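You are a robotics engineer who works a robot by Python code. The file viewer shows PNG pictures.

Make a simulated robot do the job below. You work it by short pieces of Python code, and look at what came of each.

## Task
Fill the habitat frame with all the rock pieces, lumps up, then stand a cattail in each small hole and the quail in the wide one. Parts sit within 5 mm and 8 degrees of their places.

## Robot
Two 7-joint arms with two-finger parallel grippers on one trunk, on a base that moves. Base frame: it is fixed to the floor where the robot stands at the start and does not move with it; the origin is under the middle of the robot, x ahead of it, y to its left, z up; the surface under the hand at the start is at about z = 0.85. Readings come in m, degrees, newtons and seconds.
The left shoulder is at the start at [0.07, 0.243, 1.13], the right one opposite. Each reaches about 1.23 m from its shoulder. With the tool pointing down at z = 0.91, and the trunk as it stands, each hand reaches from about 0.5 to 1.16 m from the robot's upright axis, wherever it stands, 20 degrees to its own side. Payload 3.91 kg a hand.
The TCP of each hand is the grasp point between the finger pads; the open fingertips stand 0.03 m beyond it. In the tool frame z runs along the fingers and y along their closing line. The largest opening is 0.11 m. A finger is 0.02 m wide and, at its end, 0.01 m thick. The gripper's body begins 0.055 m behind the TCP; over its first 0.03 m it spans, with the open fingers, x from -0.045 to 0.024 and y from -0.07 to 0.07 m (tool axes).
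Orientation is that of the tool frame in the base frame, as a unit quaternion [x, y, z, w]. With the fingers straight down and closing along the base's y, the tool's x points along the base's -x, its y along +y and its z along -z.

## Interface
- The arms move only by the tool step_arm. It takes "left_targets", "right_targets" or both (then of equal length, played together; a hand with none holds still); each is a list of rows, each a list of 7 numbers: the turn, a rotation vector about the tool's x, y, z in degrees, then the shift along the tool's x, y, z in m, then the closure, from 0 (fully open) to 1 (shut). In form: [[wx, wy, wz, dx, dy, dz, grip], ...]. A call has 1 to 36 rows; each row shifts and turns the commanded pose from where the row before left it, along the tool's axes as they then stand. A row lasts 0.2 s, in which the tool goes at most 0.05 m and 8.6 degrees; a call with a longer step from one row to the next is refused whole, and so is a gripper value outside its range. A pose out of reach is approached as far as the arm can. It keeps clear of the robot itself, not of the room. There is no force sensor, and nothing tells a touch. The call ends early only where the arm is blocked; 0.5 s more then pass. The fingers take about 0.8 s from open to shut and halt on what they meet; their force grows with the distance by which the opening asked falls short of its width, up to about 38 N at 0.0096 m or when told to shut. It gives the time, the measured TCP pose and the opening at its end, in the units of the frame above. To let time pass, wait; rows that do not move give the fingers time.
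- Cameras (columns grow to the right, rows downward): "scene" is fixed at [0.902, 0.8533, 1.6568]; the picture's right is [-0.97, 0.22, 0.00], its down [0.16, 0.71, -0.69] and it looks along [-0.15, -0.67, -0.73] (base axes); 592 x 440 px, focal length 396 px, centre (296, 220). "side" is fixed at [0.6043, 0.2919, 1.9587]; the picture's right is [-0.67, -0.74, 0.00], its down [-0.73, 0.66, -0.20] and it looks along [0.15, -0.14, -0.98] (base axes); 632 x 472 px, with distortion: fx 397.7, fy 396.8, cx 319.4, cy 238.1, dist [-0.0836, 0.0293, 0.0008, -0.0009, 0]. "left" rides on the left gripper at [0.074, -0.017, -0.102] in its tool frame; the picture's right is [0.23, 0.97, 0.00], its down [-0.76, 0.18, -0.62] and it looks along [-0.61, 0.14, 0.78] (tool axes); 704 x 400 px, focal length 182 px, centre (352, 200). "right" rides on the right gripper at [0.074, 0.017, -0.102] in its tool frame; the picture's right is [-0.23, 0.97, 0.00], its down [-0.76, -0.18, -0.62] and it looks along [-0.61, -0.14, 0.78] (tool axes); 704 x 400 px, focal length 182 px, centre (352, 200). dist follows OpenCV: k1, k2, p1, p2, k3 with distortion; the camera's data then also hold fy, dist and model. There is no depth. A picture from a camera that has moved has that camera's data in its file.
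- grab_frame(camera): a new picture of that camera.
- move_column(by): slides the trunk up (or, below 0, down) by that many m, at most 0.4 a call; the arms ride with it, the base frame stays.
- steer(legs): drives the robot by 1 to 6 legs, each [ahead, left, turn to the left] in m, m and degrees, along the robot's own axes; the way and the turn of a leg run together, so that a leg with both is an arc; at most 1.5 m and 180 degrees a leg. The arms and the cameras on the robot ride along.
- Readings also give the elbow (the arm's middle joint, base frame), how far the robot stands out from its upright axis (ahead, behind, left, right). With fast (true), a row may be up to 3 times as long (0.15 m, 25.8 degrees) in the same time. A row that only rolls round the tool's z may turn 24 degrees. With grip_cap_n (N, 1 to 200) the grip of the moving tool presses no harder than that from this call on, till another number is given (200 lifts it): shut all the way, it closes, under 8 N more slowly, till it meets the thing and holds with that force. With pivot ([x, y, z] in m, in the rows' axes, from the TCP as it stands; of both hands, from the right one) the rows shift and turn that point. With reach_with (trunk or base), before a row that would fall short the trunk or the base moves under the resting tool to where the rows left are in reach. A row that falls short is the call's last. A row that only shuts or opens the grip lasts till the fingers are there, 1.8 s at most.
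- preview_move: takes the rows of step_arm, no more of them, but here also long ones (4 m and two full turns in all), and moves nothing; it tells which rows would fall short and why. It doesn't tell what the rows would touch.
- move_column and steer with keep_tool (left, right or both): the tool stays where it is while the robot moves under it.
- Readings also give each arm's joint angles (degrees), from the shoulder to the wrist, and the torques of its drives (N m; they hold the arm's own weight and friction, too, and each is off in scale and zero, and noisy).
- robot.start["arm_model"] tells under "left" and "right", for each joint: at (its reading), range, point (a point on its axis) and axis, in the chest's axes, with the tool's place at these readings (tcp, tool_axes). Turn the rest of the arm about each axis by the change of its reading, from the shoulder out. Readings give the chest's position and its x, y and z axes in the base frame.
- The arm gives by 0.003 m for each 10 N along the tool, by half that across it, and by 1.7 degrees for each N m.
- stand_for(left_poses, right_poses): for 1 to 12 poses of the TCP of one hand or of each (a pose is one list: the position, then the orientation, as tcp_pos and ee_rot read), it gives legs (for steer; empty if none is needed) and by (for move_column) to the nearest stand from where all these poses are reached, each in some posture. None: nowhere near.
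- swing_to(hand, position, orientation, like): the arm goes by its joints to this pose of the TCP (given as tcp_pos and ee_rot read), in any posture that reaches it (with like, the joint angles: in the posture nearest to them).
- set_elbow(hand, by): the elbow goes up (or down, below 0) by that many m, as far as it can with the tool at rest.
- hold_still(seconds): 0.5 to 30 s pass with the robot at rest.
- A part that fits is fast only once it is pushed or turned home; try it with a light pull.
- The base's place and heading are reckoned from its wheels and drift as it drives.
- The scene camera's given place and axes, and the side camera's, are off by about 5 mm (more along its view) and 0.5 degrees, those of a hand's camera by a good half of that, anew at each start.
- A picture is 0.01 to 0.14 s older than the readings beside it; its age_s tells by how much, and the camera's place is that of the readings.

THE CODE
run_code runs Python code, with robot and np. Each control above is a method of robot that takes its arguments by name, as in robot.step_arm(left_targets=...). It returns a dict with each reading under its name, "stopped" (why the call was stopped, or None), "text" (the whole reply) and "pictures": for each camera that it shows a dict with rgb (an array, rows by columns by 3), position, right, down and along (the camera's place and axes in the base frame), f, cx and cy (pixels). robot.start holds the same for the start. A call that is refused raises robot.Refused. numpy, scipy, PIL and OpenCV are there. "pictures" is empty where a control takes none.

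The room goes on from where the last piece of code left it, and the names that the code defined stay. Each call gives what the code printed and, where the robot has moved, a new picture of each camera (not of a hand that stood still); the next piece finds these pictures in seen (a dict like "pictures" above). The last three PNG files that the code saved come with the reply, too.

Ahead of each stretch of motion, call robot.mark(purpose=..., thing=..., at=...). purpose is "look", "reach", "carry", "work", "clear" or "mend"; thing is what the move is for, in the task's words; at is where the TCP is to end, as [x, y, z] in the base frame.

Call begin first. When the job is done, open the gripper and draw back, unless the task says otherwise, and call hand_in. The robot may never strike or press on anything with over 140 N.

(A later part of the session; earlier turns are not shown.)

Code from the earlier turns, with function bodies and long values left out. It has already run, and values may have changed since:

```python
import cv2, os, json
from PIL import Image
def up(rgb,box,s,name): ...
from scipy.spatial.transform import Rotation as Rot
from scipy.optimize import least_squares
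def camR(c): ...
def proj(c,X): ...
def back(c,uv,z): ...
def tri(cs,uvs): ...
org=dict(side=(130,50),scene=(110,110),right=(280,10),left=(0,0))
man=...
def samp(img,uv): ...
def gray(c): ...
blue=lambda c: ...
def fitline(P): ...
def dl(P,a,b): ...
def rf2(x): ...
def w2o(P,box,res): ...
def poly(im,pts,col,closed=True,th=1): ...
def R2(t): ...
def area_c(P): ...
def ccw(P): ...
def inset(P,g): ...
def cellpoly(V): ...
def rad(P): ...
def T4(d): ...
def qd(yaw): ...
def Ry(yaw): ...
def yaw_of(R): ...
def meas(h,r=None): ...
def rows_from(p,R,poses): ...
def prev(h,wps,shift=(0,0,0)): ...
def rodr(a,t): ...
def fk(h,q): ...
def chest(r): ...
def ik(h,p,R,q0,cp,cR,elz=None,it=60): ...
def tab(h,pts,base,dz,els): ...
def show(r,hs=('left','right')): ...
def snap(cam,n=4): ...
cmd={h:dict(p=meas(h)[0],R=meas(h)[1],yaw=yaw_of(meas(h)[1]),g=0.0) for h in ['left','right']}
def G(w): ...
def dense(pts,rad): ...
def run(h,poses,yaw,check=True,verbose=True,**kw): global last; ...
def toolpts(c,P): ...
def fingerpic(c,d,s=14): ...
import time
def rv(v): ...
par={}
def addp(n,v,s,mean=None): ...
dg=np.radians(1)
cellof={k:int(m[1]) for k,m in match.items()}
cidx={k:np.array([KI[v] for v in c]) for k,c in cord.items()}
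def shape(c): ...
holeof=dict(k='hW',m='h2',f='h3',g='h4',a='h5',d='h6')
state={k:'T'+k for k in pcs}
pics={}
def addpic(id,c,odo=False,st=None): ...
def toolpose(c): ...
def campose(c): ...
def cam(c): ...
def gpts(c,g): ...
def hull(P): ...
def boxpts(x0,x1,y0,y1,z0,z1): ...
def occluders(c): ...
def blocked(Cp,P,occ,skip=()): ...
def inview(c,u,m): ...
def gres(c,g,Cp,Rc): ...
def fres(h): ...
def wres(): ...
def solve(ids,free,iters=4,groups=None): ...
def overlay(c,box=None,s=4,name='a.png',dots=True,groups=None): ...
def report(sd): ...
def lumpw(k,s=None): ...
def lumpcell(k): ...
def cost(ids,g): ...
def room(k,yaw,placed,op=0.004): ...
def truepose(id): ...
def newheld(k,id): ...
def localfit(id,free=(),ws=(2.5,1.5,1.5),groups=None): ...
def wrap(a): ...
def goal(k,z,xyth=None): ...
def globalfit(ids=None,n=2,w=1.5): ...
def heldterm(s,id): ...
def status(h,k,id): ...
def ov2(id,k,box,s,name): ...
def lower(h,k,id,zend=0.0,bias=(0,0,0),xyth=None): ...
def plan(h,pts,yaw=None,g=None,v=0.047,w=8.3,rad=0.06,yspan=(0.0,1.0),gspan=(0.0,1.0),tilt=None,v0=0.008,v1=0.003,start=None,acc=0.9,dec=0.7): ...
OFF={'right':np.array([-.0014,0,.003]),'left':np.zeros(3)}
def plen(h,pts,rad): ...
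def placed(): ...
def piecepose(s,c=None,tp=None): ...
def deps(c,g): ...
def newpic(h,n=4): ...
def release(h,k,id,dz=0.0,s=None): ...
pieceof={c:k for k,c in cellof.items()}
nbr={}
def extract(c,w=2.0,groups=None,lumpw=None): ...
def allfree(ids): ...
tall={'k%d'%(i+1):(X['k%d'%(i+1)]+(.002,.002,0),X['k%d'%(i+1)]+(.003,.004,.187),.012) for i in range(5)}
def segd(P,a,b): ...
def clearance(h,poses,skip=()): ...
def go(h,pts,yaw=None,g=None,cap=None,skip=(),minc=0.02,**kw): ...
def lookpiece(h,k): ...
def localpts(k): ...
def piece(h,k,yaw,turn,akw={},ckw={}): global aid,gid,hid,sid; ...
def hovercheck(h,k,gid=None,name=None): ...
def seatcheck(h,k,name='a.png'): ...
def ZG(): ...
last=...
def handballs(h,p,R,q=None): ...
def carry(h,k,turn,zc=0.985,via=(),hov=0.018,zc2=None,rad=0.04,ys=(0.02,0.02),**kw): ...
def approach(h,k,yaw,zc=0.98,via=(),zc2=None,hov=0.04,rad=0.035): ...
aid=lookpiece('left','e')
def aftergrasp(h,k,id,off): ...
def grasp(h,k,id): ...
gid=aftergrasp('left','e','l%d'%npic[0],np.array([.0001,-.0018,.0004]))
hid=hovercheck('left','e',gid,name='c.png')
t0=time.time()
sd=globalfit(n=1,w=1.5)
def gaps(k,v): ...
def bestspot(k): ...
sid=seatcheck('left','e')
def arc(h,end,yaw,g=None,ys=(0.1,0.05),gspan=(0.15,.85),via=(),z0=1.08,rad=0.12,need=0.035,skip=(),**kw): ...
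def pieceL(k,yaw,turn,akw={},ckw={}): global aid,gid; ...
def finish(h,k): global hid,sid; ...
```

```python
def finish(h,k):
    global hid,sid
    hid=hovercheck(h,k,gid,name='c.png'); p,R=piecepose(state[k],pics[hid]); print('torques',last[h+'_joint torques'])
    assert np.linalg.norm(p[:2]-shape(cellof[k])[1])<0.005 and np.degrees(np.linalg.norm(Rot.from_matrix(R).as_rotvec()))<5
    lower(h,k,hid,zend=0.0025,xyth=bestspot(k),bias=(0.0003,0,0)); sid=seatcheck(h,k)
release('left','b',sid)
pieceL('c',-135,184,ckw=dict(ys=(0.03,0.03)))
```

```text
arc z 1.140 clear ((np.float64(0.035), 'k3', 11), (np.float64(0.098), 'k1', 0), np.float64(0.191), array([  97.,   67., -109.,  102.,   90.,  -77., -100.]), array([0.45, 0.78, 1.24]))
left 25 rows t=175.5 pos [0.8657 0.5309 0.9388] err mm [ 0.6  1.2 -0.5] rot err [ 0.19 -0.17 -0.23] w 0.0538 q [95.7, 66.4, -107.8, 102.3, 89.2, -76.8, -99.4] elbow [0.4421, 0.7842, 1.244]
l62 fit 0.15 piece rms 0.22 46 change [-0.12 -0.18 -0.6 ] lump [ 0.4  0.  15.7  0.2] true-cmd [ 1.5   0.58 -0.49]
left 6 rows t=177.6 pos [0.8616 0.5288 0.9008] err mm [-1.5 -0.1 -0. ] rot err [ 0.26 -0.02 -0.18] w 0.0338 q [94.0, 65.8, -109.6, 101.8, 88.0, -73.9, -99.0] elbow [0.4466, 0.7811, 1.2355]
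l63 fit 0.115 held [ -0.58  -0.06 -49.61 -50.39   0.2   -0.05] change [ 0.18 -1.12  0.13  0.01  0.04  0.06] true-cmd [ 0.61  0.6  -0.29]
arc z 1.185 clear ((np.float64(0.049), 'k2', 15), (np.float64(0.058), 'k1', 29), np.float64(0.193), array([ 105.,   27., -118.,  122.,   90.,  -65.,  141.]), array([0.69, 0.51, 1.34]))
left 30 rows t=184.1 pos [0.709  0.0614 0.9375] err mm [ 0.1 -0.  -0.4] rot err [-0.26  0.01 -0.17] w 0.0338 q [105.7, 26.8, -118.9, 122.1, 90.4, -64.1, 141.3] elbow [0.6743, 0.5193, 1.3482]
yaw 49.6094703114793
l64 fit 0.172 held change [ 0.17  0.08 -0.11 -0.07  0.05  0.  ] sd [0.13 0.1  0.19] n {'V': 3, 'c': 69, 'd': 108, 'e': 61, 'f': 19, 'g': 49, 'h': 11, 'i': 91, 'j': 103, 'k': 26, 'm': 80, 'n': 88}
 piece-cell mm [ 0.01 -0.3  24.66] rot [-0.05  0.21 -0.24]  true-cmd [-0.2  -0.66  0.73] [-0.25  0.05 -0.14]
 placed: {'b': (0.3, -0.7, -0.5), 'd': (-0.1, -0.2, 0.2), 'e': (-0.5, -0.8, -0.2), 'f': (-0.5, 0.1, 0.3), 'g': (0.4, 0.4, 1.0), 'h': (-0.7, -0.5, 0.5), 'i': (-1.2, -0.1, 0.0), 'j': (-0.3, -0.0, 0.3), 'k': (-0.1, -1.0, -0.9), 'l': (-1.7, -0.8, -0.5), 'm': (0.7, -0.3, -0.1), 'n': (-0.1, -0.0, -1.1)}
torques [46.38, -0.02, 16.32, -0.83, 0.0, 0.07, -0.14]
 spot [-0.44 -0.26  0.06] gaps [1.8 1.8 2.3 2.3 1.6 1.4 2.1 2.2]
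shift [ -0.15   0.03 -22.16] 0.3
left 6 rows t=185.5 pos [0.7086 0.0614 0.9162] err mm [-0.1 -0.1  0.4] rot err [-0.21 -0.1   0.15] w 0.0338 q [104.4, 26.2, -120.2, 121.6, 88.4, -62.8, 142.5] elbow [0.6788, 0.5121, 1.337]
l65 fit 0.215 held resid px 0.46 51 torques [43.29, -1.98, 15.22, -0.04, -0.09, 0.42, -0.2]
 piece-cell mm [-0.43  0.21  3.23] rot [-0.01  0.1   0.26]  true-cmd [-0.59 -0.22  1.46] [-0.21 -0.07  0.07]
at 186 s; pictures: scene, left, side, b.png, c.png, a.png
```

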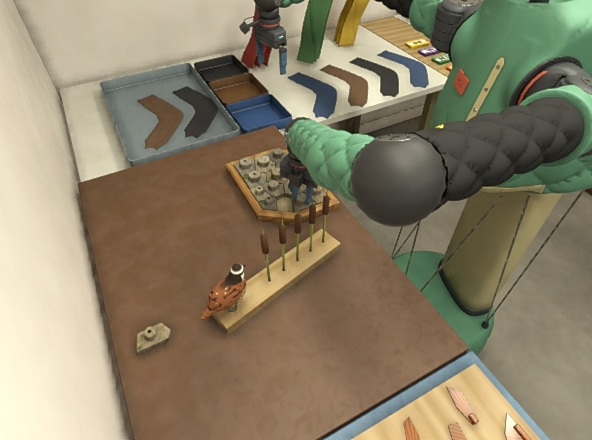

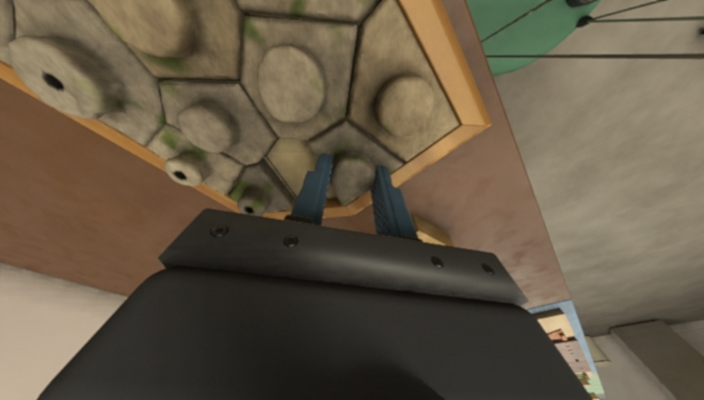

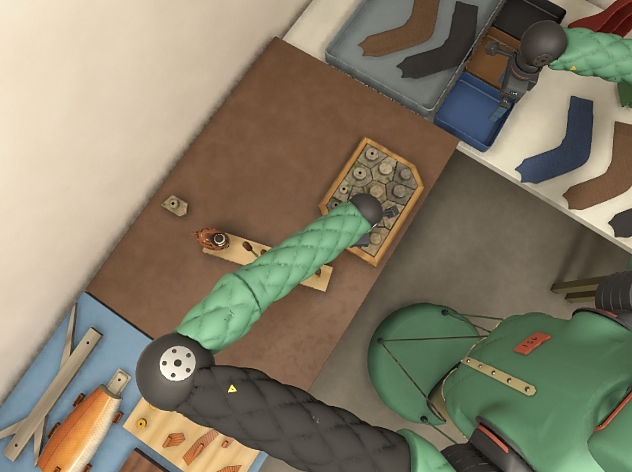

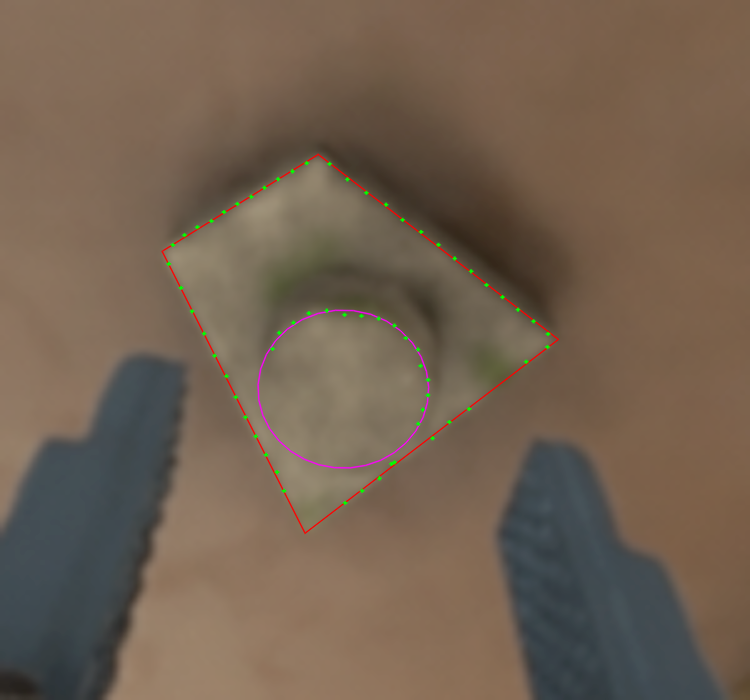

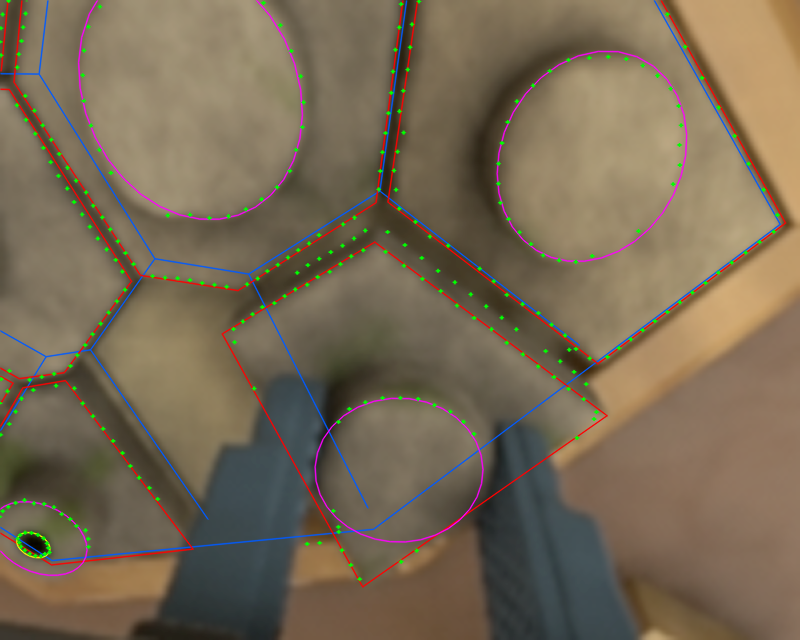

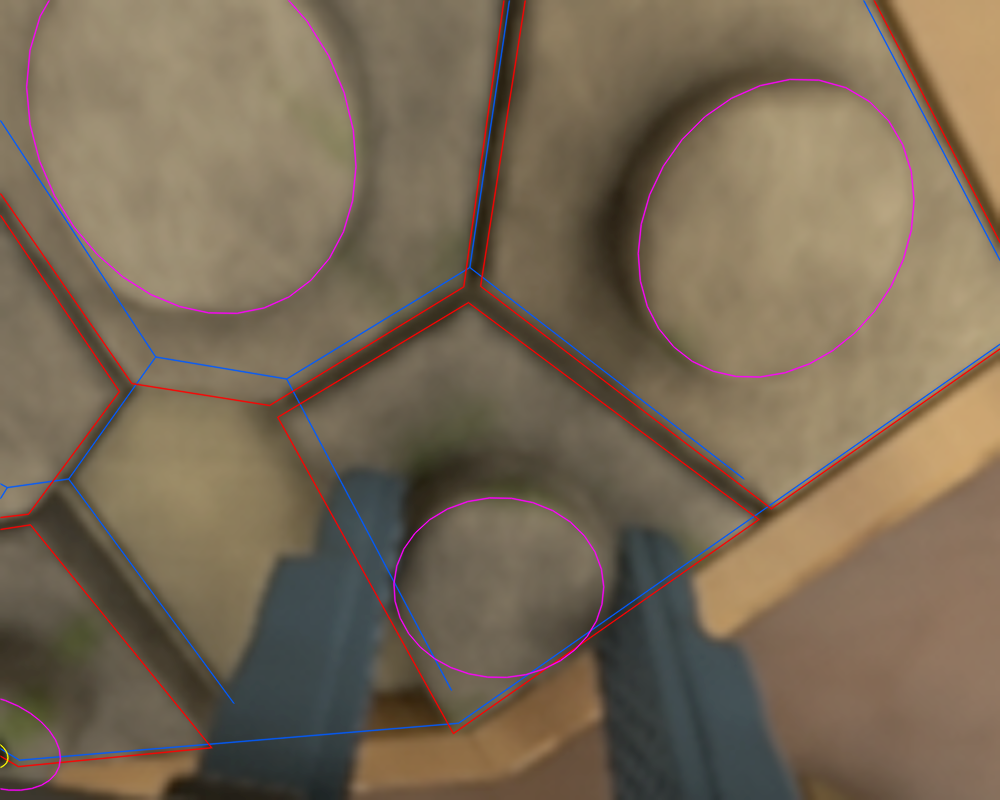

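```python
print(back(cam(pics['side']),[(276,38),(180,160),(130,224),(86,287)],0.8475)[:,:2]@[.966,.259],back(cam(pics['scene']),[(80,182),(110,340),(132,435)],0.8475)[:,:2]@[.966,.259])
release('left','c',sid)
pieceL('a',-3,67,akw=dict(z0=1.02,rad=0.08,ys=(0.04,0.12)),ckw=dict(z0=1.02,rad=0.08,ys=(0.14,0.03)))
```

```text
[1.2582 1.2625 1.2682 1.2631] [1.2565 1.2658 1.2625]
arc z 1.035 clear ((np.float64(0.038), 'qh', 9), (np.float64(0.052), 'k1', 0), np.float64(0.022), array([  96.,   33., -114.,   63.,  104.,  -74.,   23.]), array([0.67, 0.57, 1.26]))
left 19 rows t=190.6 pos [1.1169 0.3849 0.9397] err mm [-0.4  0.7  0.4] rot err [-0.12 -0.11 -0.09] w 0.0461 q [95.2, 34.0, -112.0, 63.6, 102.6, -74.3, 24.2] elbow [0.661, 0.5756, 1.2636]
l66 fit 0.114 piece rms 0.2 55 change [0.21 0.32 0.13] lump [ 0.1 -0.4 12.1 -0.4] true-cmd [-0.72  0.29 -0.18]
left 6 rows t=193.7 pos [1.1178 0.3834 0.9001] err mm [ 0.2 -0.4 -0.4] rot err [ 0.23 -0.01  0.02] w 0.0255 q [93.1, 32.9, -113.0, 62.1, 102.5, -72.2, 23.8] elbow [0.6609, 0.5707, 1.2424]
l67 fit 0.109 held [  0.23   0.26 -63.96 -50.13  -0.15  -0.09] change [ 0.19 -0.13 -0.04  0.05  0.03 -0.01] true-cmd [-0.38 -0.06 -0.24]
arc z 1.035 clear ((np.float64(0.041), 'qh', 6), (np.float64(0.07), 'k1', 17), np.float64(0.022), array([ 106.,   25., -119.,  116.,   93.,  -64.,  150.]), array([0.69, 0.5 , 1.34]))
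left 18 rows t=197.7 pos [0.7549 0.053  0.9382] err mm [-0.9 -0.8  0.5] rot err [ 0.26  0.02 -0.1 ] w 0.0255 q [106.2, 25.1, -119.6, 116.2, 93.5, -63.6, 150.5] elbow [0.6782, 0.4978, 1.3529]
yaw 63.9508093279799
l68 fit 0.174 held change [ 0.02  0.03  0.19 -0.01 -0.01  0.05] sd [0.12 0.11 0.15] n {'a': 67, 'c': 55, 'd': 45, 'e': 22, 'g': 38, 'i': 84, 'j': 97, 'k': 17, 'm': 94, 'n': 89}
 piece-cell mm [-0.57 -0.04 25.33] rot [ 0.18 -0.19  0.03]  true-cmd [-0.77 -0.67  1.34] [ 0.22 -0.03 -0.17]
 placed: {'b': (0.3, -0.7, -0.5), 'c': (-0.4, 1.3, 0.4), 'd': (-0.1, -0.2, 0.1), 'e': (-0.5, -0.8, -0.2), 'f': (-0.5, 0.1, 0.3), 'g': (0.4, 0.5, 1.0), 'h': (-0.7, -0.5, 0.5), 'i': (-1.1, -0.1, 0.2), 'j': (-0.3, -0.0, 0.3), 'k': (-0.1, -1.0, -0.9), 'l': (-1.7, -0.8, -0.5), 'm': (0.8, -0.3, -0.1), 'n': (-0.1, -0.0, -1.0)}
torques [47.76, -0.2, 16.64, -1.64, -0.03, 0.03, -0.23]
 spot [-0.11 -0.06  0.32] gaps [2.2 2.1 1.8 1.8 1.3 2.  2.4 1.8 1.7 1.9]
shift [  0.76  -0.02 -22.83] 0.3
left 6 rows t=199.4 pos [0.7552 0.0543 0.9156] err mm [-1.4  0.5  0.8] rot err [0.26 0.02 0.18] w 0.0255 q [104.9, 24.5, -120.6, 115.4, 92.0, -62.4, 151.2] elbow [0.6845, 0.4996, 1.3436]
l69 fit 0.194 held resid px 0.17 59 torques [47.14, -1.69, 16.12, -1.34, -0.21, 0.03, -0.18]
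 piece-cell mm [ 0.83 -0.08  3.05] rot [ 0.11 -0.11  0.54]  true-cmd [-0.05 -0.61  1.89] [0.14 0.05 0.05]
at 199 s; pictures: scene, left, side, b.png, c.png, a.png
```

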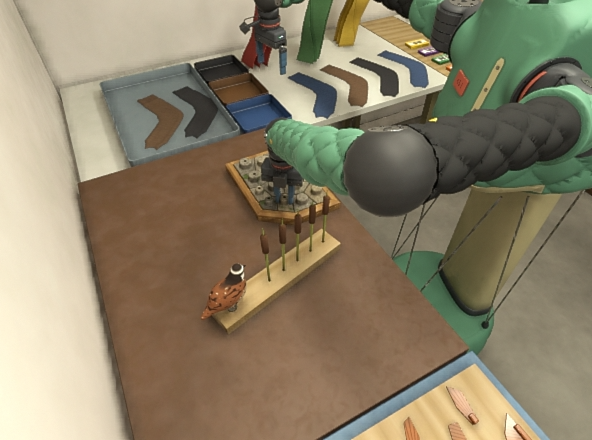

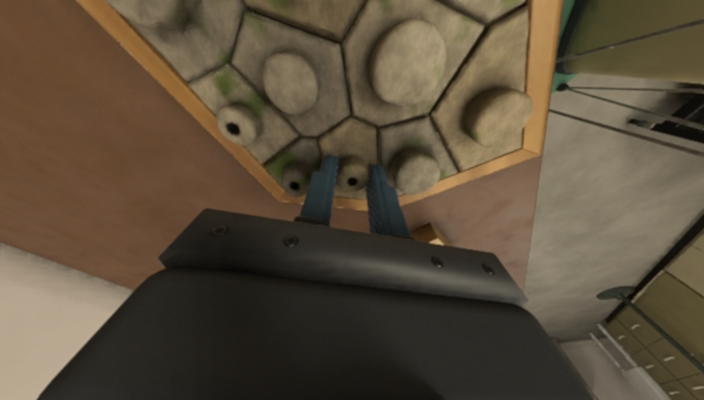

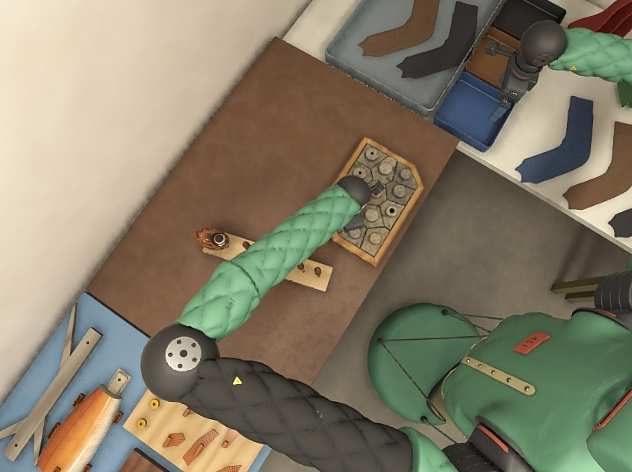

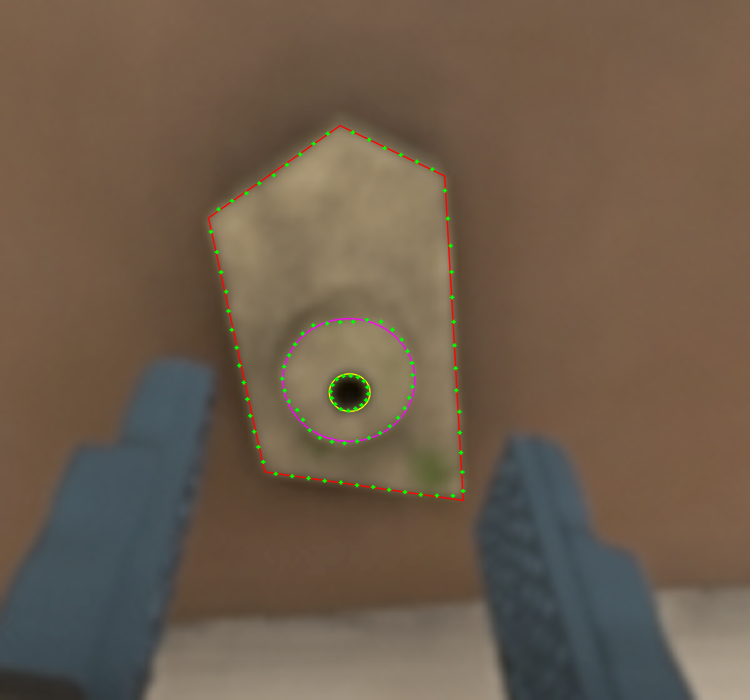

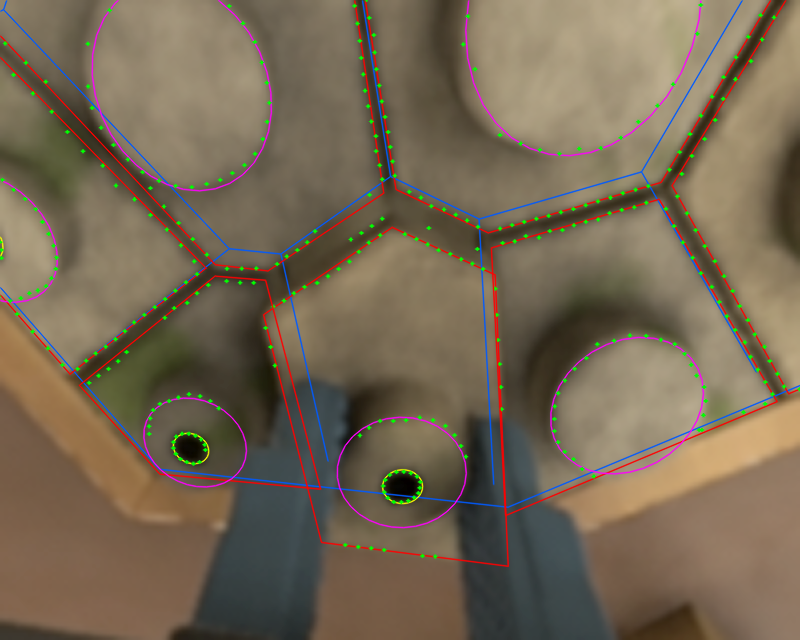

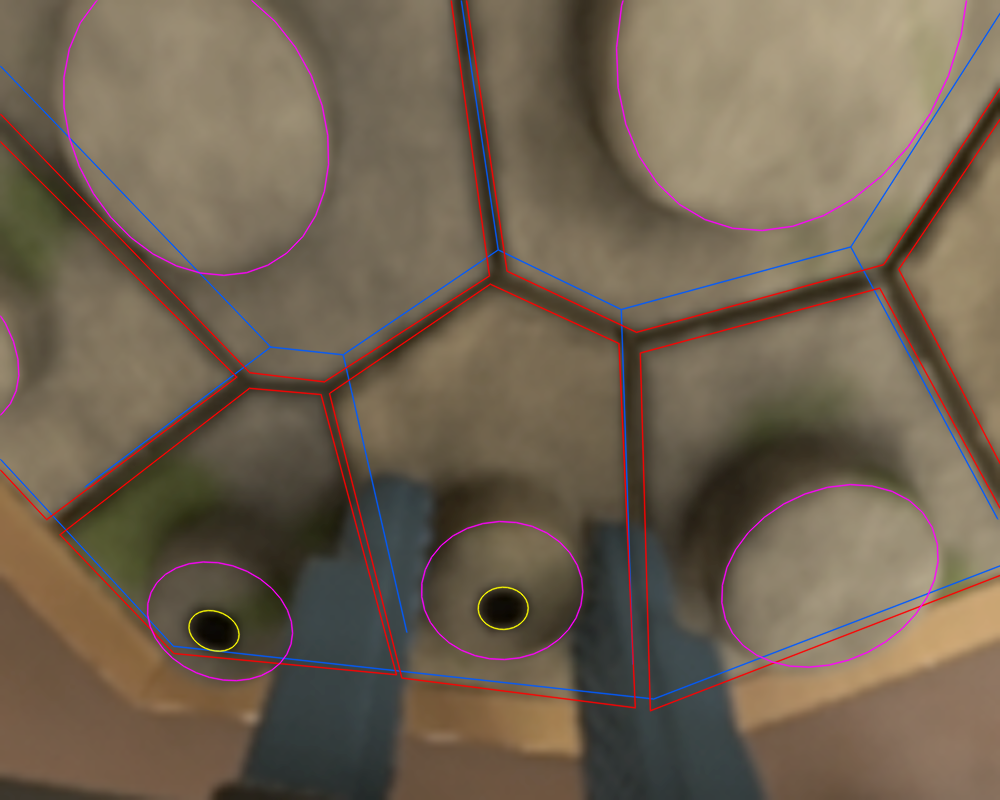

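```python
t0=time.time(); sd=globalfit(n=1,w=1.5); print(time.time()-t0); placed()
def holew(k):
    s=state[k]; p,R=piecepose(s,pics[sid]); O=par['O'+k]; return p+R@np.r_[O[:2],par['HL'][0]+O[3]]
for k in holeof: print(k,holew(k),(par['O'+k]*1e3).round(2))
def T5(d): return tri([cam(pics[{'left':'l0','right':'r0'}.get(c,c)]) for c in d],[np.array(org[c])+(np.array(p)+.5)/4 for c,p in d.items()])[0]
kb=[T5(man['k%d'%i]) for i in range(1,6)]
kt=[T5(d) for d in [dict(scene=(870,322),right=(1284,380),left=(500,283)),dict(scene=(811,362),right=(1297,477),left=(653,451)),dict(scene=(753,395),right=(1301,558),left=(765,589)),dict(scene=(689,437),right=(1304,632),left=(866,700)),dict(scene=(611,472),right=(1291,707))]]
for a,b in zip(kb,kt): print(a,b,np.degrees((b-a)[:2]/(b-a)[2]))
def drawcat(im,cc,tf,b,d,marks=(0,.101,.163,.186),rs=.0025,rh=.009):
    for s0,s1,r in((marks[0],marks[1],rs),(marks[1],marks[2],rh),(marks[2],marks[3],.001)):
        A,B=b+d*s0,b+d*s1; n=np.cross(d,A-cc['position']); n/=np.linalg.norm(n); Q=np.array([A+n*r,B+n*r,B-n*r,A-n*r])
        if ((Q-cc['position'])@camR(cc)[2]).min()>.01: poly(im,tf(Q),(255,0,0))
def catview(id,box,s,name,cats,**kw):
    c=pics[id]; cc=cam(c); x0,y0,x1,y1=box
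    im=cv2.resize(np.ascontiguousarray(c['rgb'][y0:y1,x0:x1]),None,fx=s,fy=s,interpolation=cv2.INTER_CUBIC); im=(255*(im/255.)**.8).astype(np.uint8)
    for b,d in cats: drawcat(im,cc,lambda P:(proj(cc,P)-(x0,y0))*s-.5,b,d,**kw)
    if name: Image.fromarray(im).save(name)
    return im
cats=[(a,(b-a)/np.linalg.norm(b-a)) for a,b in zip(kb,kt)]
catview('scene',(195,185,345,340),9,'a.png',cats); catview('l49',(150,0,310,200),7,'b.png',cats); catview('l51',(0,40,220,400),4,'c.png',cats)
```

```text
median px 0.1468993831537097
26.095226764678955
 placed: {'b': (0.3, -0.6, -0.5), 'c': (-0.4, 1.2, 0.2), 'd': (-0.2, -0.2, -0.0), 'e': (-0.5, -0.8, -0.1), 'f': (-0.4, 0.0, 0.3), 'g': (0.4, 0.7, 1.0), 'h': (-0.6, -0.6, 0.4), 'i': (-1.0, -0.1, 0.1), 'j': (-0.3, 0.0, 0.3), 'k': (-0.2, -0.8, -0.7), 'l': (-1.6, -1.0, -0.6), 'm': (0.9, -0.2, -0.2), 'n': (-0.1, -0.0, -0.8)}
k [ 0.6828 -0.0558  0.8995] [ 0.39 -0.09  6.81  1.89]
m [0.8199 0.0006 0.8997] [ 0.15 -0.34  3.78  2.05]
f [ 0.8432 -0.133   0.9005] [ 0.2  -0.26  3.73  2.8 ]
g [0.8002 0.0486 0.9002] [ 0.43 -0.06  3.74  2.51]
a [0.7564 0.0538 0.9009] [0.16 0.03 3.56 2.94]
d [ 0.8246 -0.0671  0.8992] [ 0.03 -0.17  3.75  1.58]
[0.6869 0.2149 0.8756] [0.6868 0.2197 1.0589] [-0.0236  1.5058]
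[0.7258 0.2375 0.875 ] [0.726  0.2435 1.059 ] [0.0599 1.8546]
[0.7652 0.26   0.8754] [0.7641 0.264  1.0607] [-0.3488  1.2426]
[0.8046 0.2823 0.8757] [0.8039 0.287  1.0603] [-0.2053  1.4688]
[0.844  0.3048 0.8753] [0.8477 0.3041 1.0613] [ 1.1336 -0.2181]
at 199 s; pictures: a.png, b.png, c.png
```

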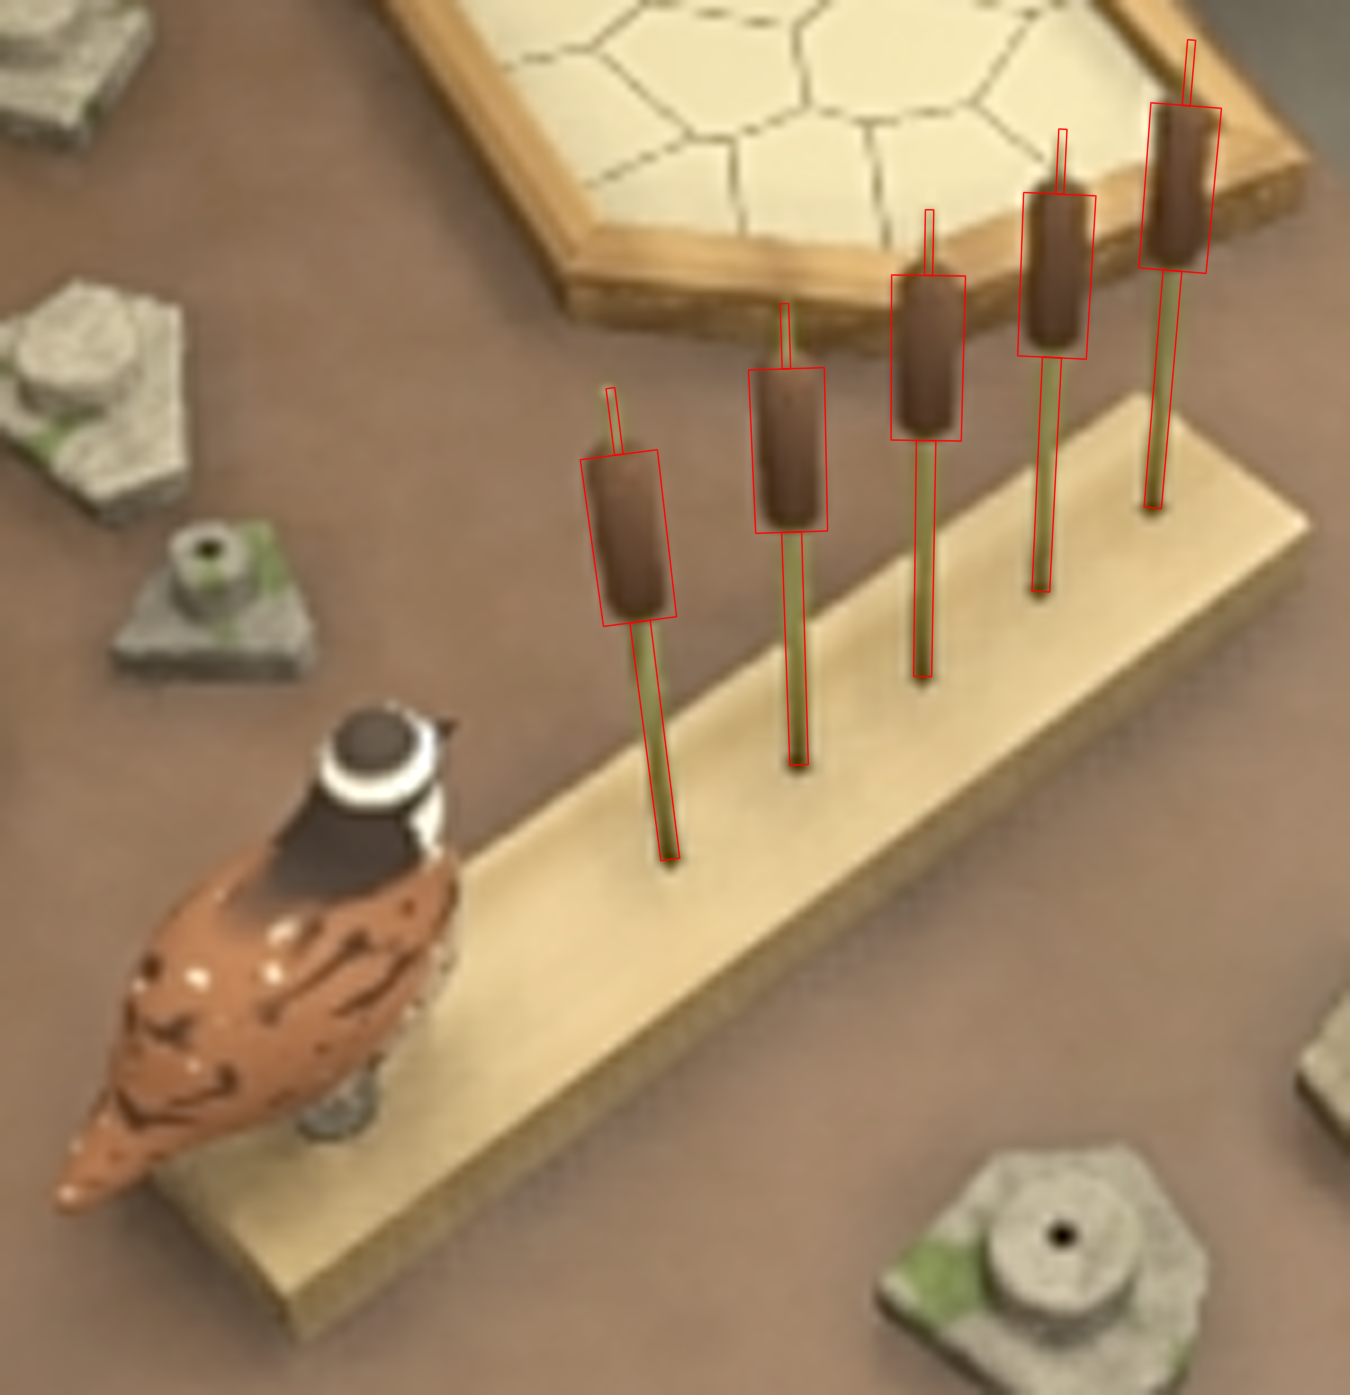

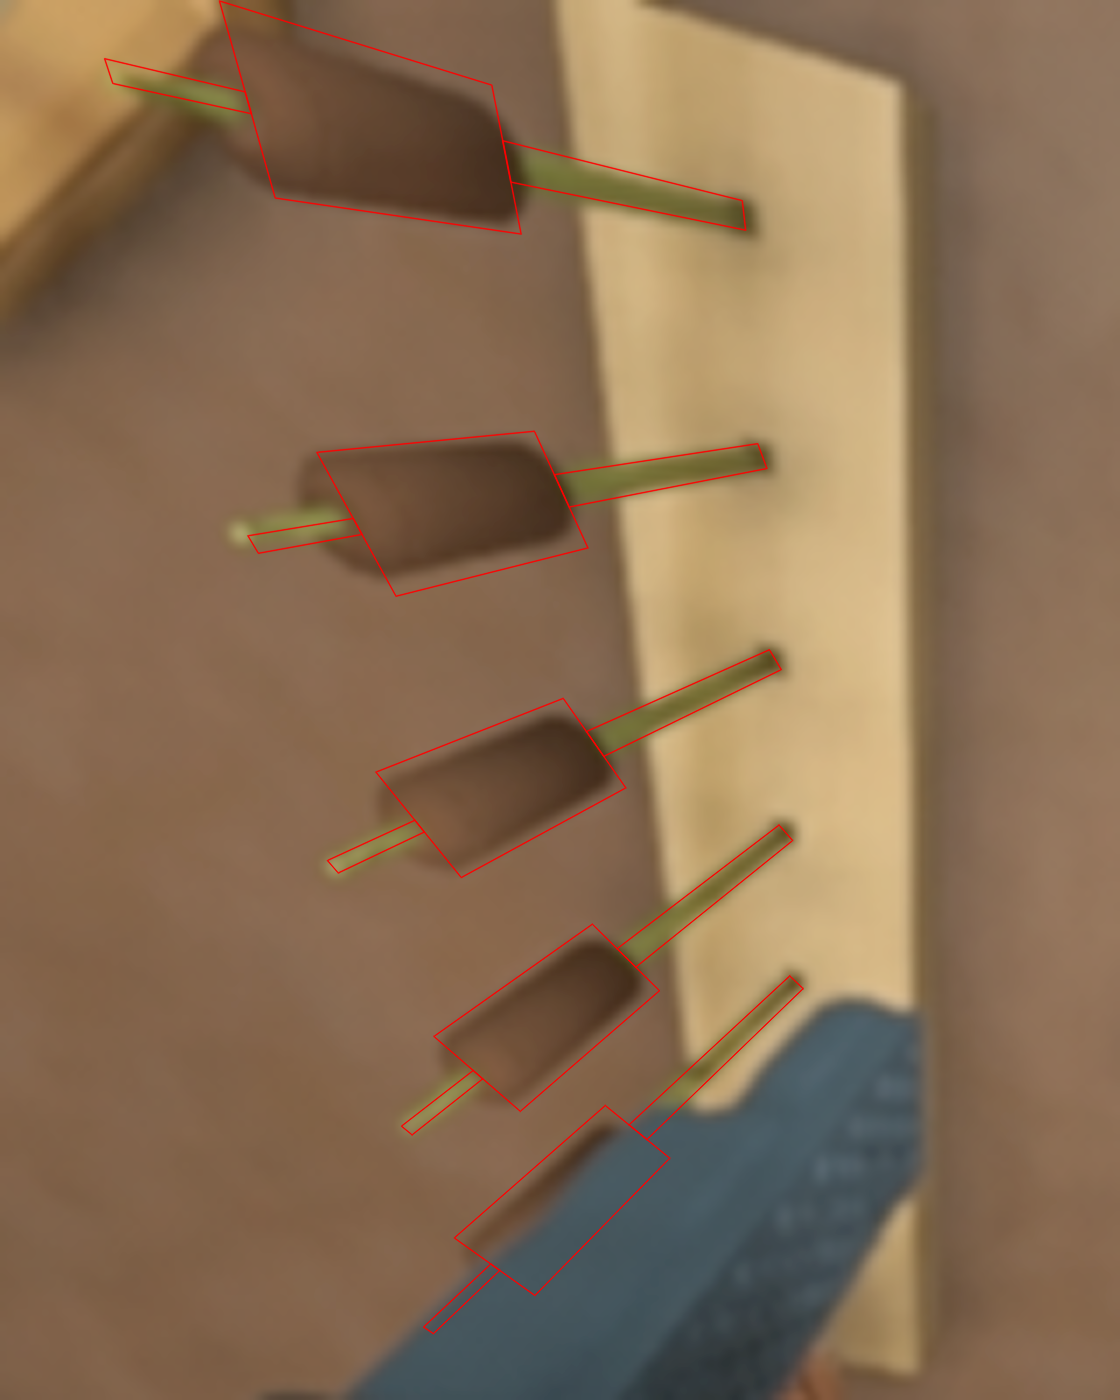

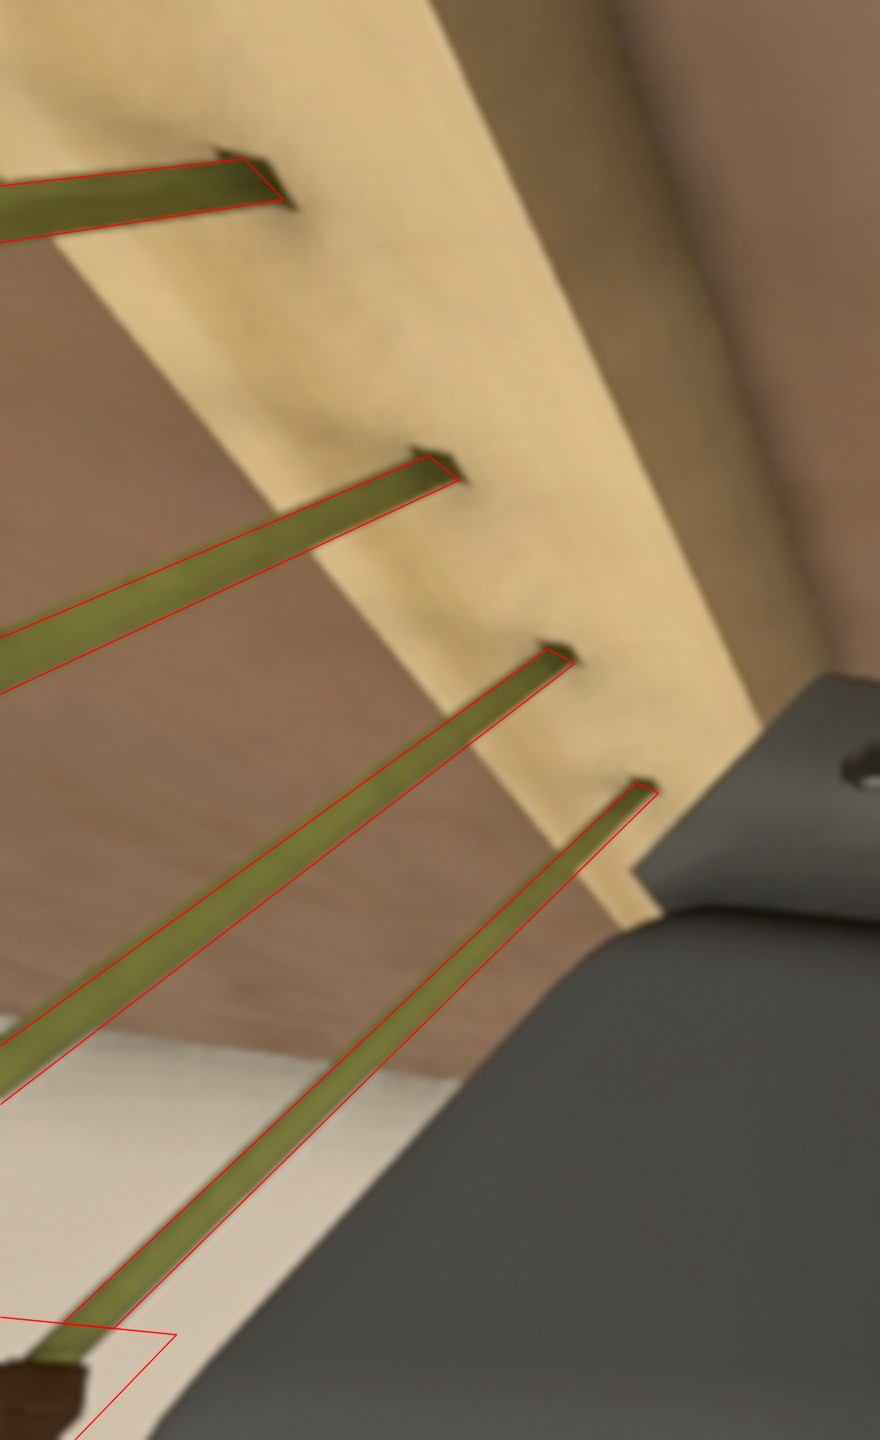

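```python
for i,(a,b) in enumerate(zip(kb,kt)): tall['k%d'%(i+1)]=(a,b-(0,0,.008),.009)
def handballs(h,p,R,q=None):
    sg=1 if h=='right' else -1
    B=[((x,y,z),.018) for x in(-.029,-.01,.008) for y in(-.055,-.028,0,.028,.055) for z in(-.073,)]+[((-.01,y,-.115),.04) for y in(-.04,0,.04)]+[((.09,.02*sg,-.125),.034),((.05,.01*sg,-.135),.02)]
    w=FW/2; B+=[((0,sg2*(w+t),z),r) for sg2 in(-1,1) for z,t,r in((-.045,.012,.015),(-.02,.009,.013),(0,.008,.013),(.02,.005,.011))]
    B+=HELD+[((0,0,-.19),.065)]
    P=p+R.apply(np.array([b[0] for b in B])); r=np.array([b[1] for b in B]); return P,r
FW=0.035; HELD=[]
ZC=1.027; YC=float(np.degrees(np.arctan2(*(kb[4]-kb[0])[1::-1]))); print(YC)
def catgrip(i):
    a,d=cats[i]; u=np.array([np.cos(np.radians(YC)),np.sin(np.radians(YC)),0]); hd=a+d*(1.018-a[2])/d[2]
    return np.r_[(a+u*((hd-a)@u))[:2],ZC]
def tocat(i,**kw):
    tgt=catgrip(i); robot.mark(purpose='reach',thing='cattail',at=[float(v) for v in tgt])
    c=cmd['left']; e=tgt-OFF['left']; z=kw.pop('z',1.135); pts=[np.r_[c['p'][:2],kw.pop('z1',z)],np.r_[e[:2],z],e]; rad=kw.pop('rad',.05)
    go('left',pts,YC,G(0.036),rad=rad,skip=kw.pop('skip',()) +('k%d'%(i+1),),minc=0.012,**kw)
OFF['left']=np.array([-0.0004,-0.0003,0.0007])
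release('left','a',sid)
tocat(0,z1=1.12,z=1.14,yspan=(0.1,0.7),gspan=(0.15,0.6))
cid=newpic('left',6); sd,e=localfit(cid); tp,tR=truepose(cid); print(e,(tp-catgrip(0))*1e3,sd,{g:len(o[0]) for g,o in pics[cid]['obs'].items()})
catview(cid,(230,20,470,260),5,'a.png',cats[:2],marks=(0,.105,.163,.186),rh=.0075)
```

```text
29.765505084251213
clear hand (np.float64(0.024), 'k2', 13) forearm (np.float64(0.077), 'k2', 0) wall 0.442 pred [ 113.   48. -117.  132.   95.  -73.  109.] [0.56 0.68 1.36]
left 14 rows t=203.2 pos [0.6891 0.216  1.0267] err mm [ 0.2 -0.1  0.4] rot err [-0.08 -0.14 -0.11] w 0.0354 q [112.7, 48.0, -116.8, 131.6, 94.7, -72.8, 109.1] elbow [0.5569, 0.6817, 1.3657]
0.20410067549166755 [ 0.3228  0.6514 -0.2357] {'dl70': array([0.0013, 0.0014, 0.0009, 0.0003, 0.0003, 0.0005])} {'V': 5, 'a': 88, 'c': 67, 'd': 68, 'e': 6, 'f': 2, 'g': 62, 'j': 20, 'm': 81, 'n': 79}
at 203 s; pictures: scene, left, side, a.png
```

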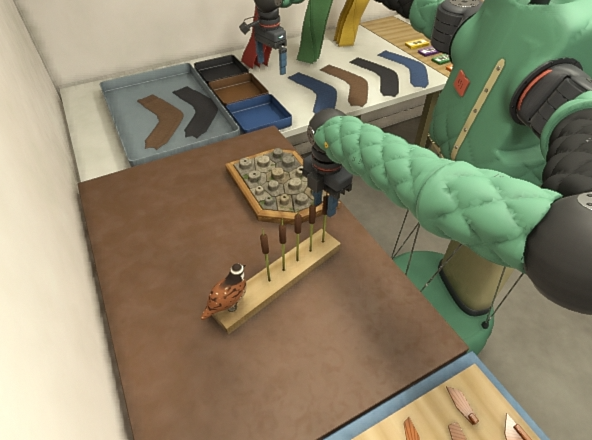

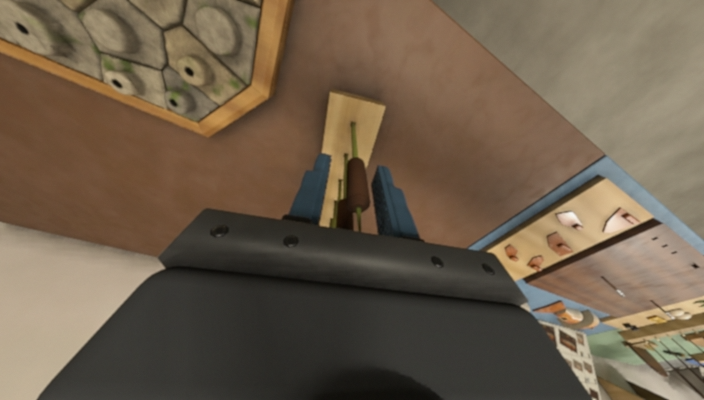

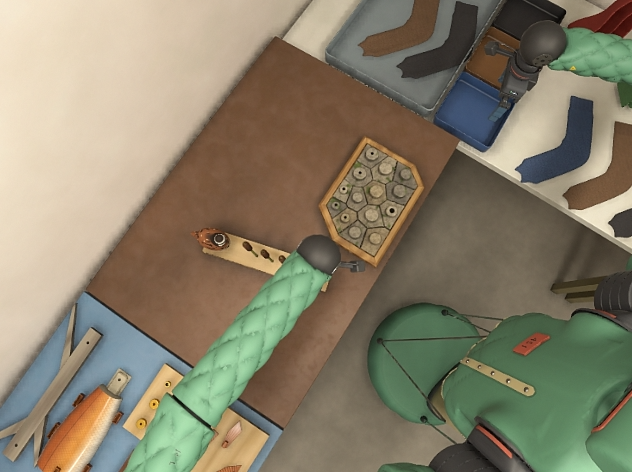

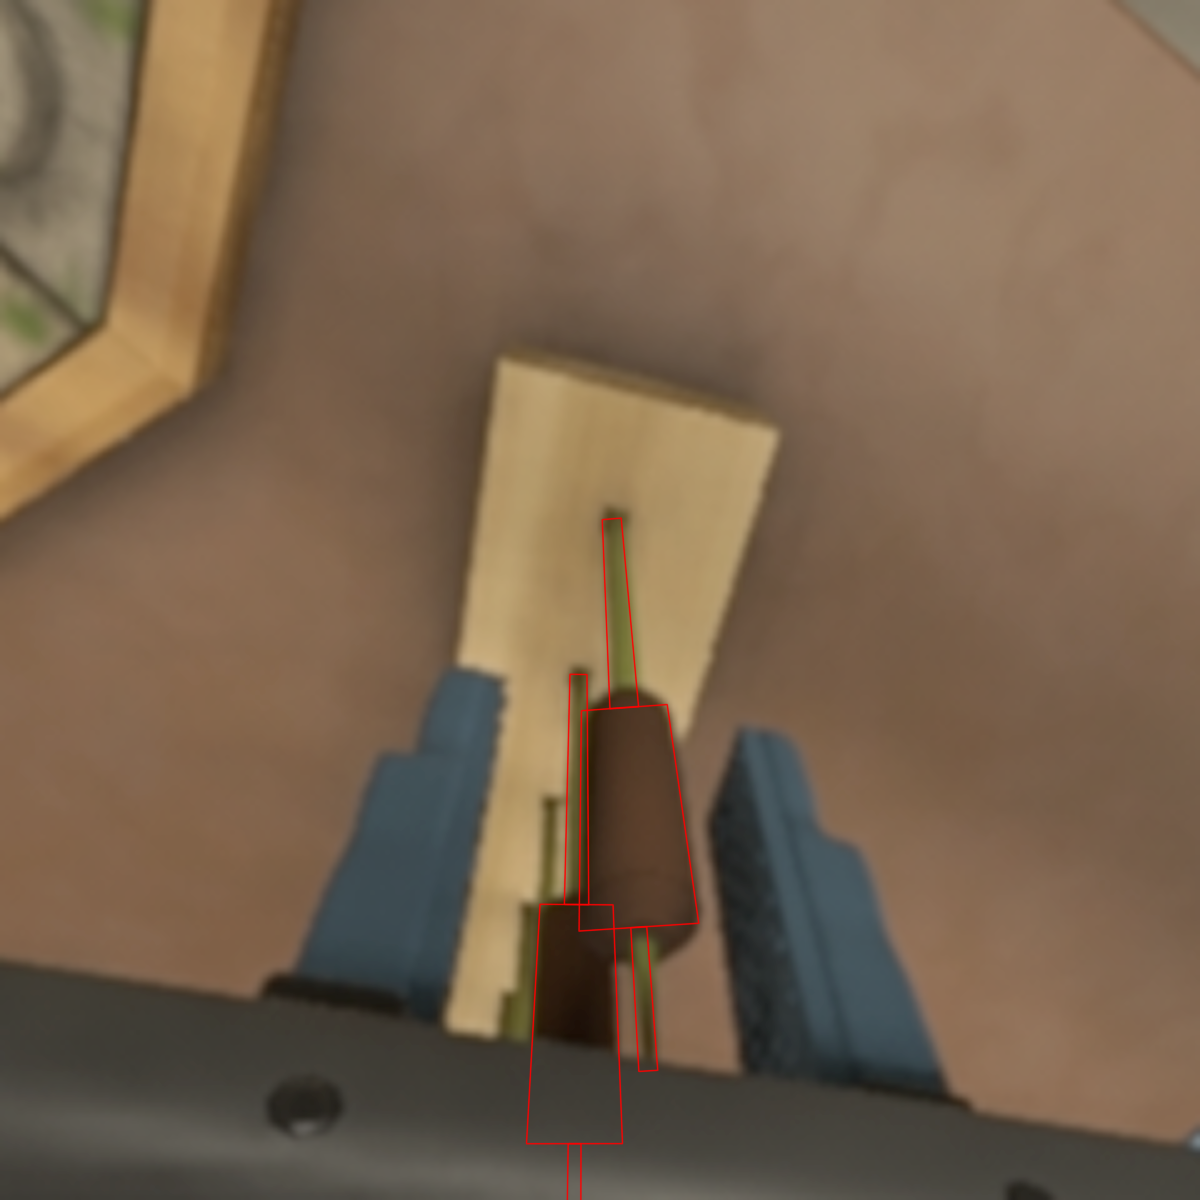

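```python
for n in('side','scene'):
    c=addpic(n+'14',snap(n,4)); c['mask']=[(300,100,592,240)] if n=='scene' else []; extract(c,1.5)
def holew(k):
    p,R=piecepose(state[k]); O=par['O'+k]; return p+R@np.r_[O[:2]*.6,par['HL'][0]+O[3]]
def catpick(i,k,yaw,zh,tipguess=(0,0),via=(),zc=1.115,**kw):
    global cgid,FW,HELD
    c=cmd['left']; run('left',[(c['p'],c['R'],1.0)],c['yaw'],grip_cap_n=15)
    assert 0.011<last['left_width']<0.018
    cgid=newpic('left',6); localfit(cgid); del tall['k%d'%(i+1)]
    FW=0.015; HELD=[((0,0,z),.003) for z in(.06,.09,.12,.15,.175)]
    e=np.r_[holew(k)[:2]-R2(np.radians(yaw))@np.array(tipguess),zh]
    robot.mark(purpose='carry',thing='cattail',at=[float(v) for v in np.r_[e[:2],1.045]]); e=e-OFF['left']
    pts=[np.r_[c['p'][:2],zc]]+list(via)+[np.r_[e[:2],zc],e]; L=plen('left',pts,.03)
    go('left',pts,yaw,rad=.03,yspan=(0.12/L,1-0.02/L),minc=0.01,v0=0.005,acc=0.5,**kw)
catpick(0,'f',YC,1.095)
chid=newpic('left',10); sd,e=localfit(chid); tp,tR=truepose(chid); print(e,tp,(tp-cmd['left']['p'])*1e3,sd,holew('f'))
SC=snap('scene',6); SD=snap('side',6)
overlay(pics[chid],(302,70,402,200),10,'a.png',dots=False); up(SC['rgb'],(215,70,295,190),10,'b.png'); up(pics[cgid]['rgb'],(302,90,402,240),8,'c.png')
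```

```text
left 1 rows t=205.3 pos [0.6896 0.2161 1.0272] err mm [ 0.7 -0.   0.9] rot err [ 0.02  0.36 -0.22] w 0.0151 q [112.6, 47.9, -116.7, 131.3, 95.2, -73.2, 108.8] elbow [0.5553, 0.6815, 1.3626]
clear hand (np.float64(0.025), 'k2', 0) forearm (np.float64(0.109), 'k2', 0) wall 0.42 pred [ 109.    8. -107.   92.  109.  -76.  109.] [0.71 0.34 1.39]
left 16 rows t=209.2 pos [ 0.8434 -0.134   1.094 ] err mm [-0.1 -1.4 -0.3] rot err [ 0.05  0.25 -0.22] w 0.0151 q [109.3, 8.2, -106.7, 92.2, 108.9, -76.1, 108.5] elbow [0.707, 0.3439, 1.3989]
0.21837989570850816 [ 0.8441 -0.1342  1.0947] [ 0.549  -1.5761  0.4414] {'dl72': array([0.0014, 0.0014, 0.0007, 0.0003, 0.0003, 0.0004])} [ 0.8431 -0.1329  0.9005]
at 209 s; pictures: scene, left, side, a.png, b.png, c.png
```

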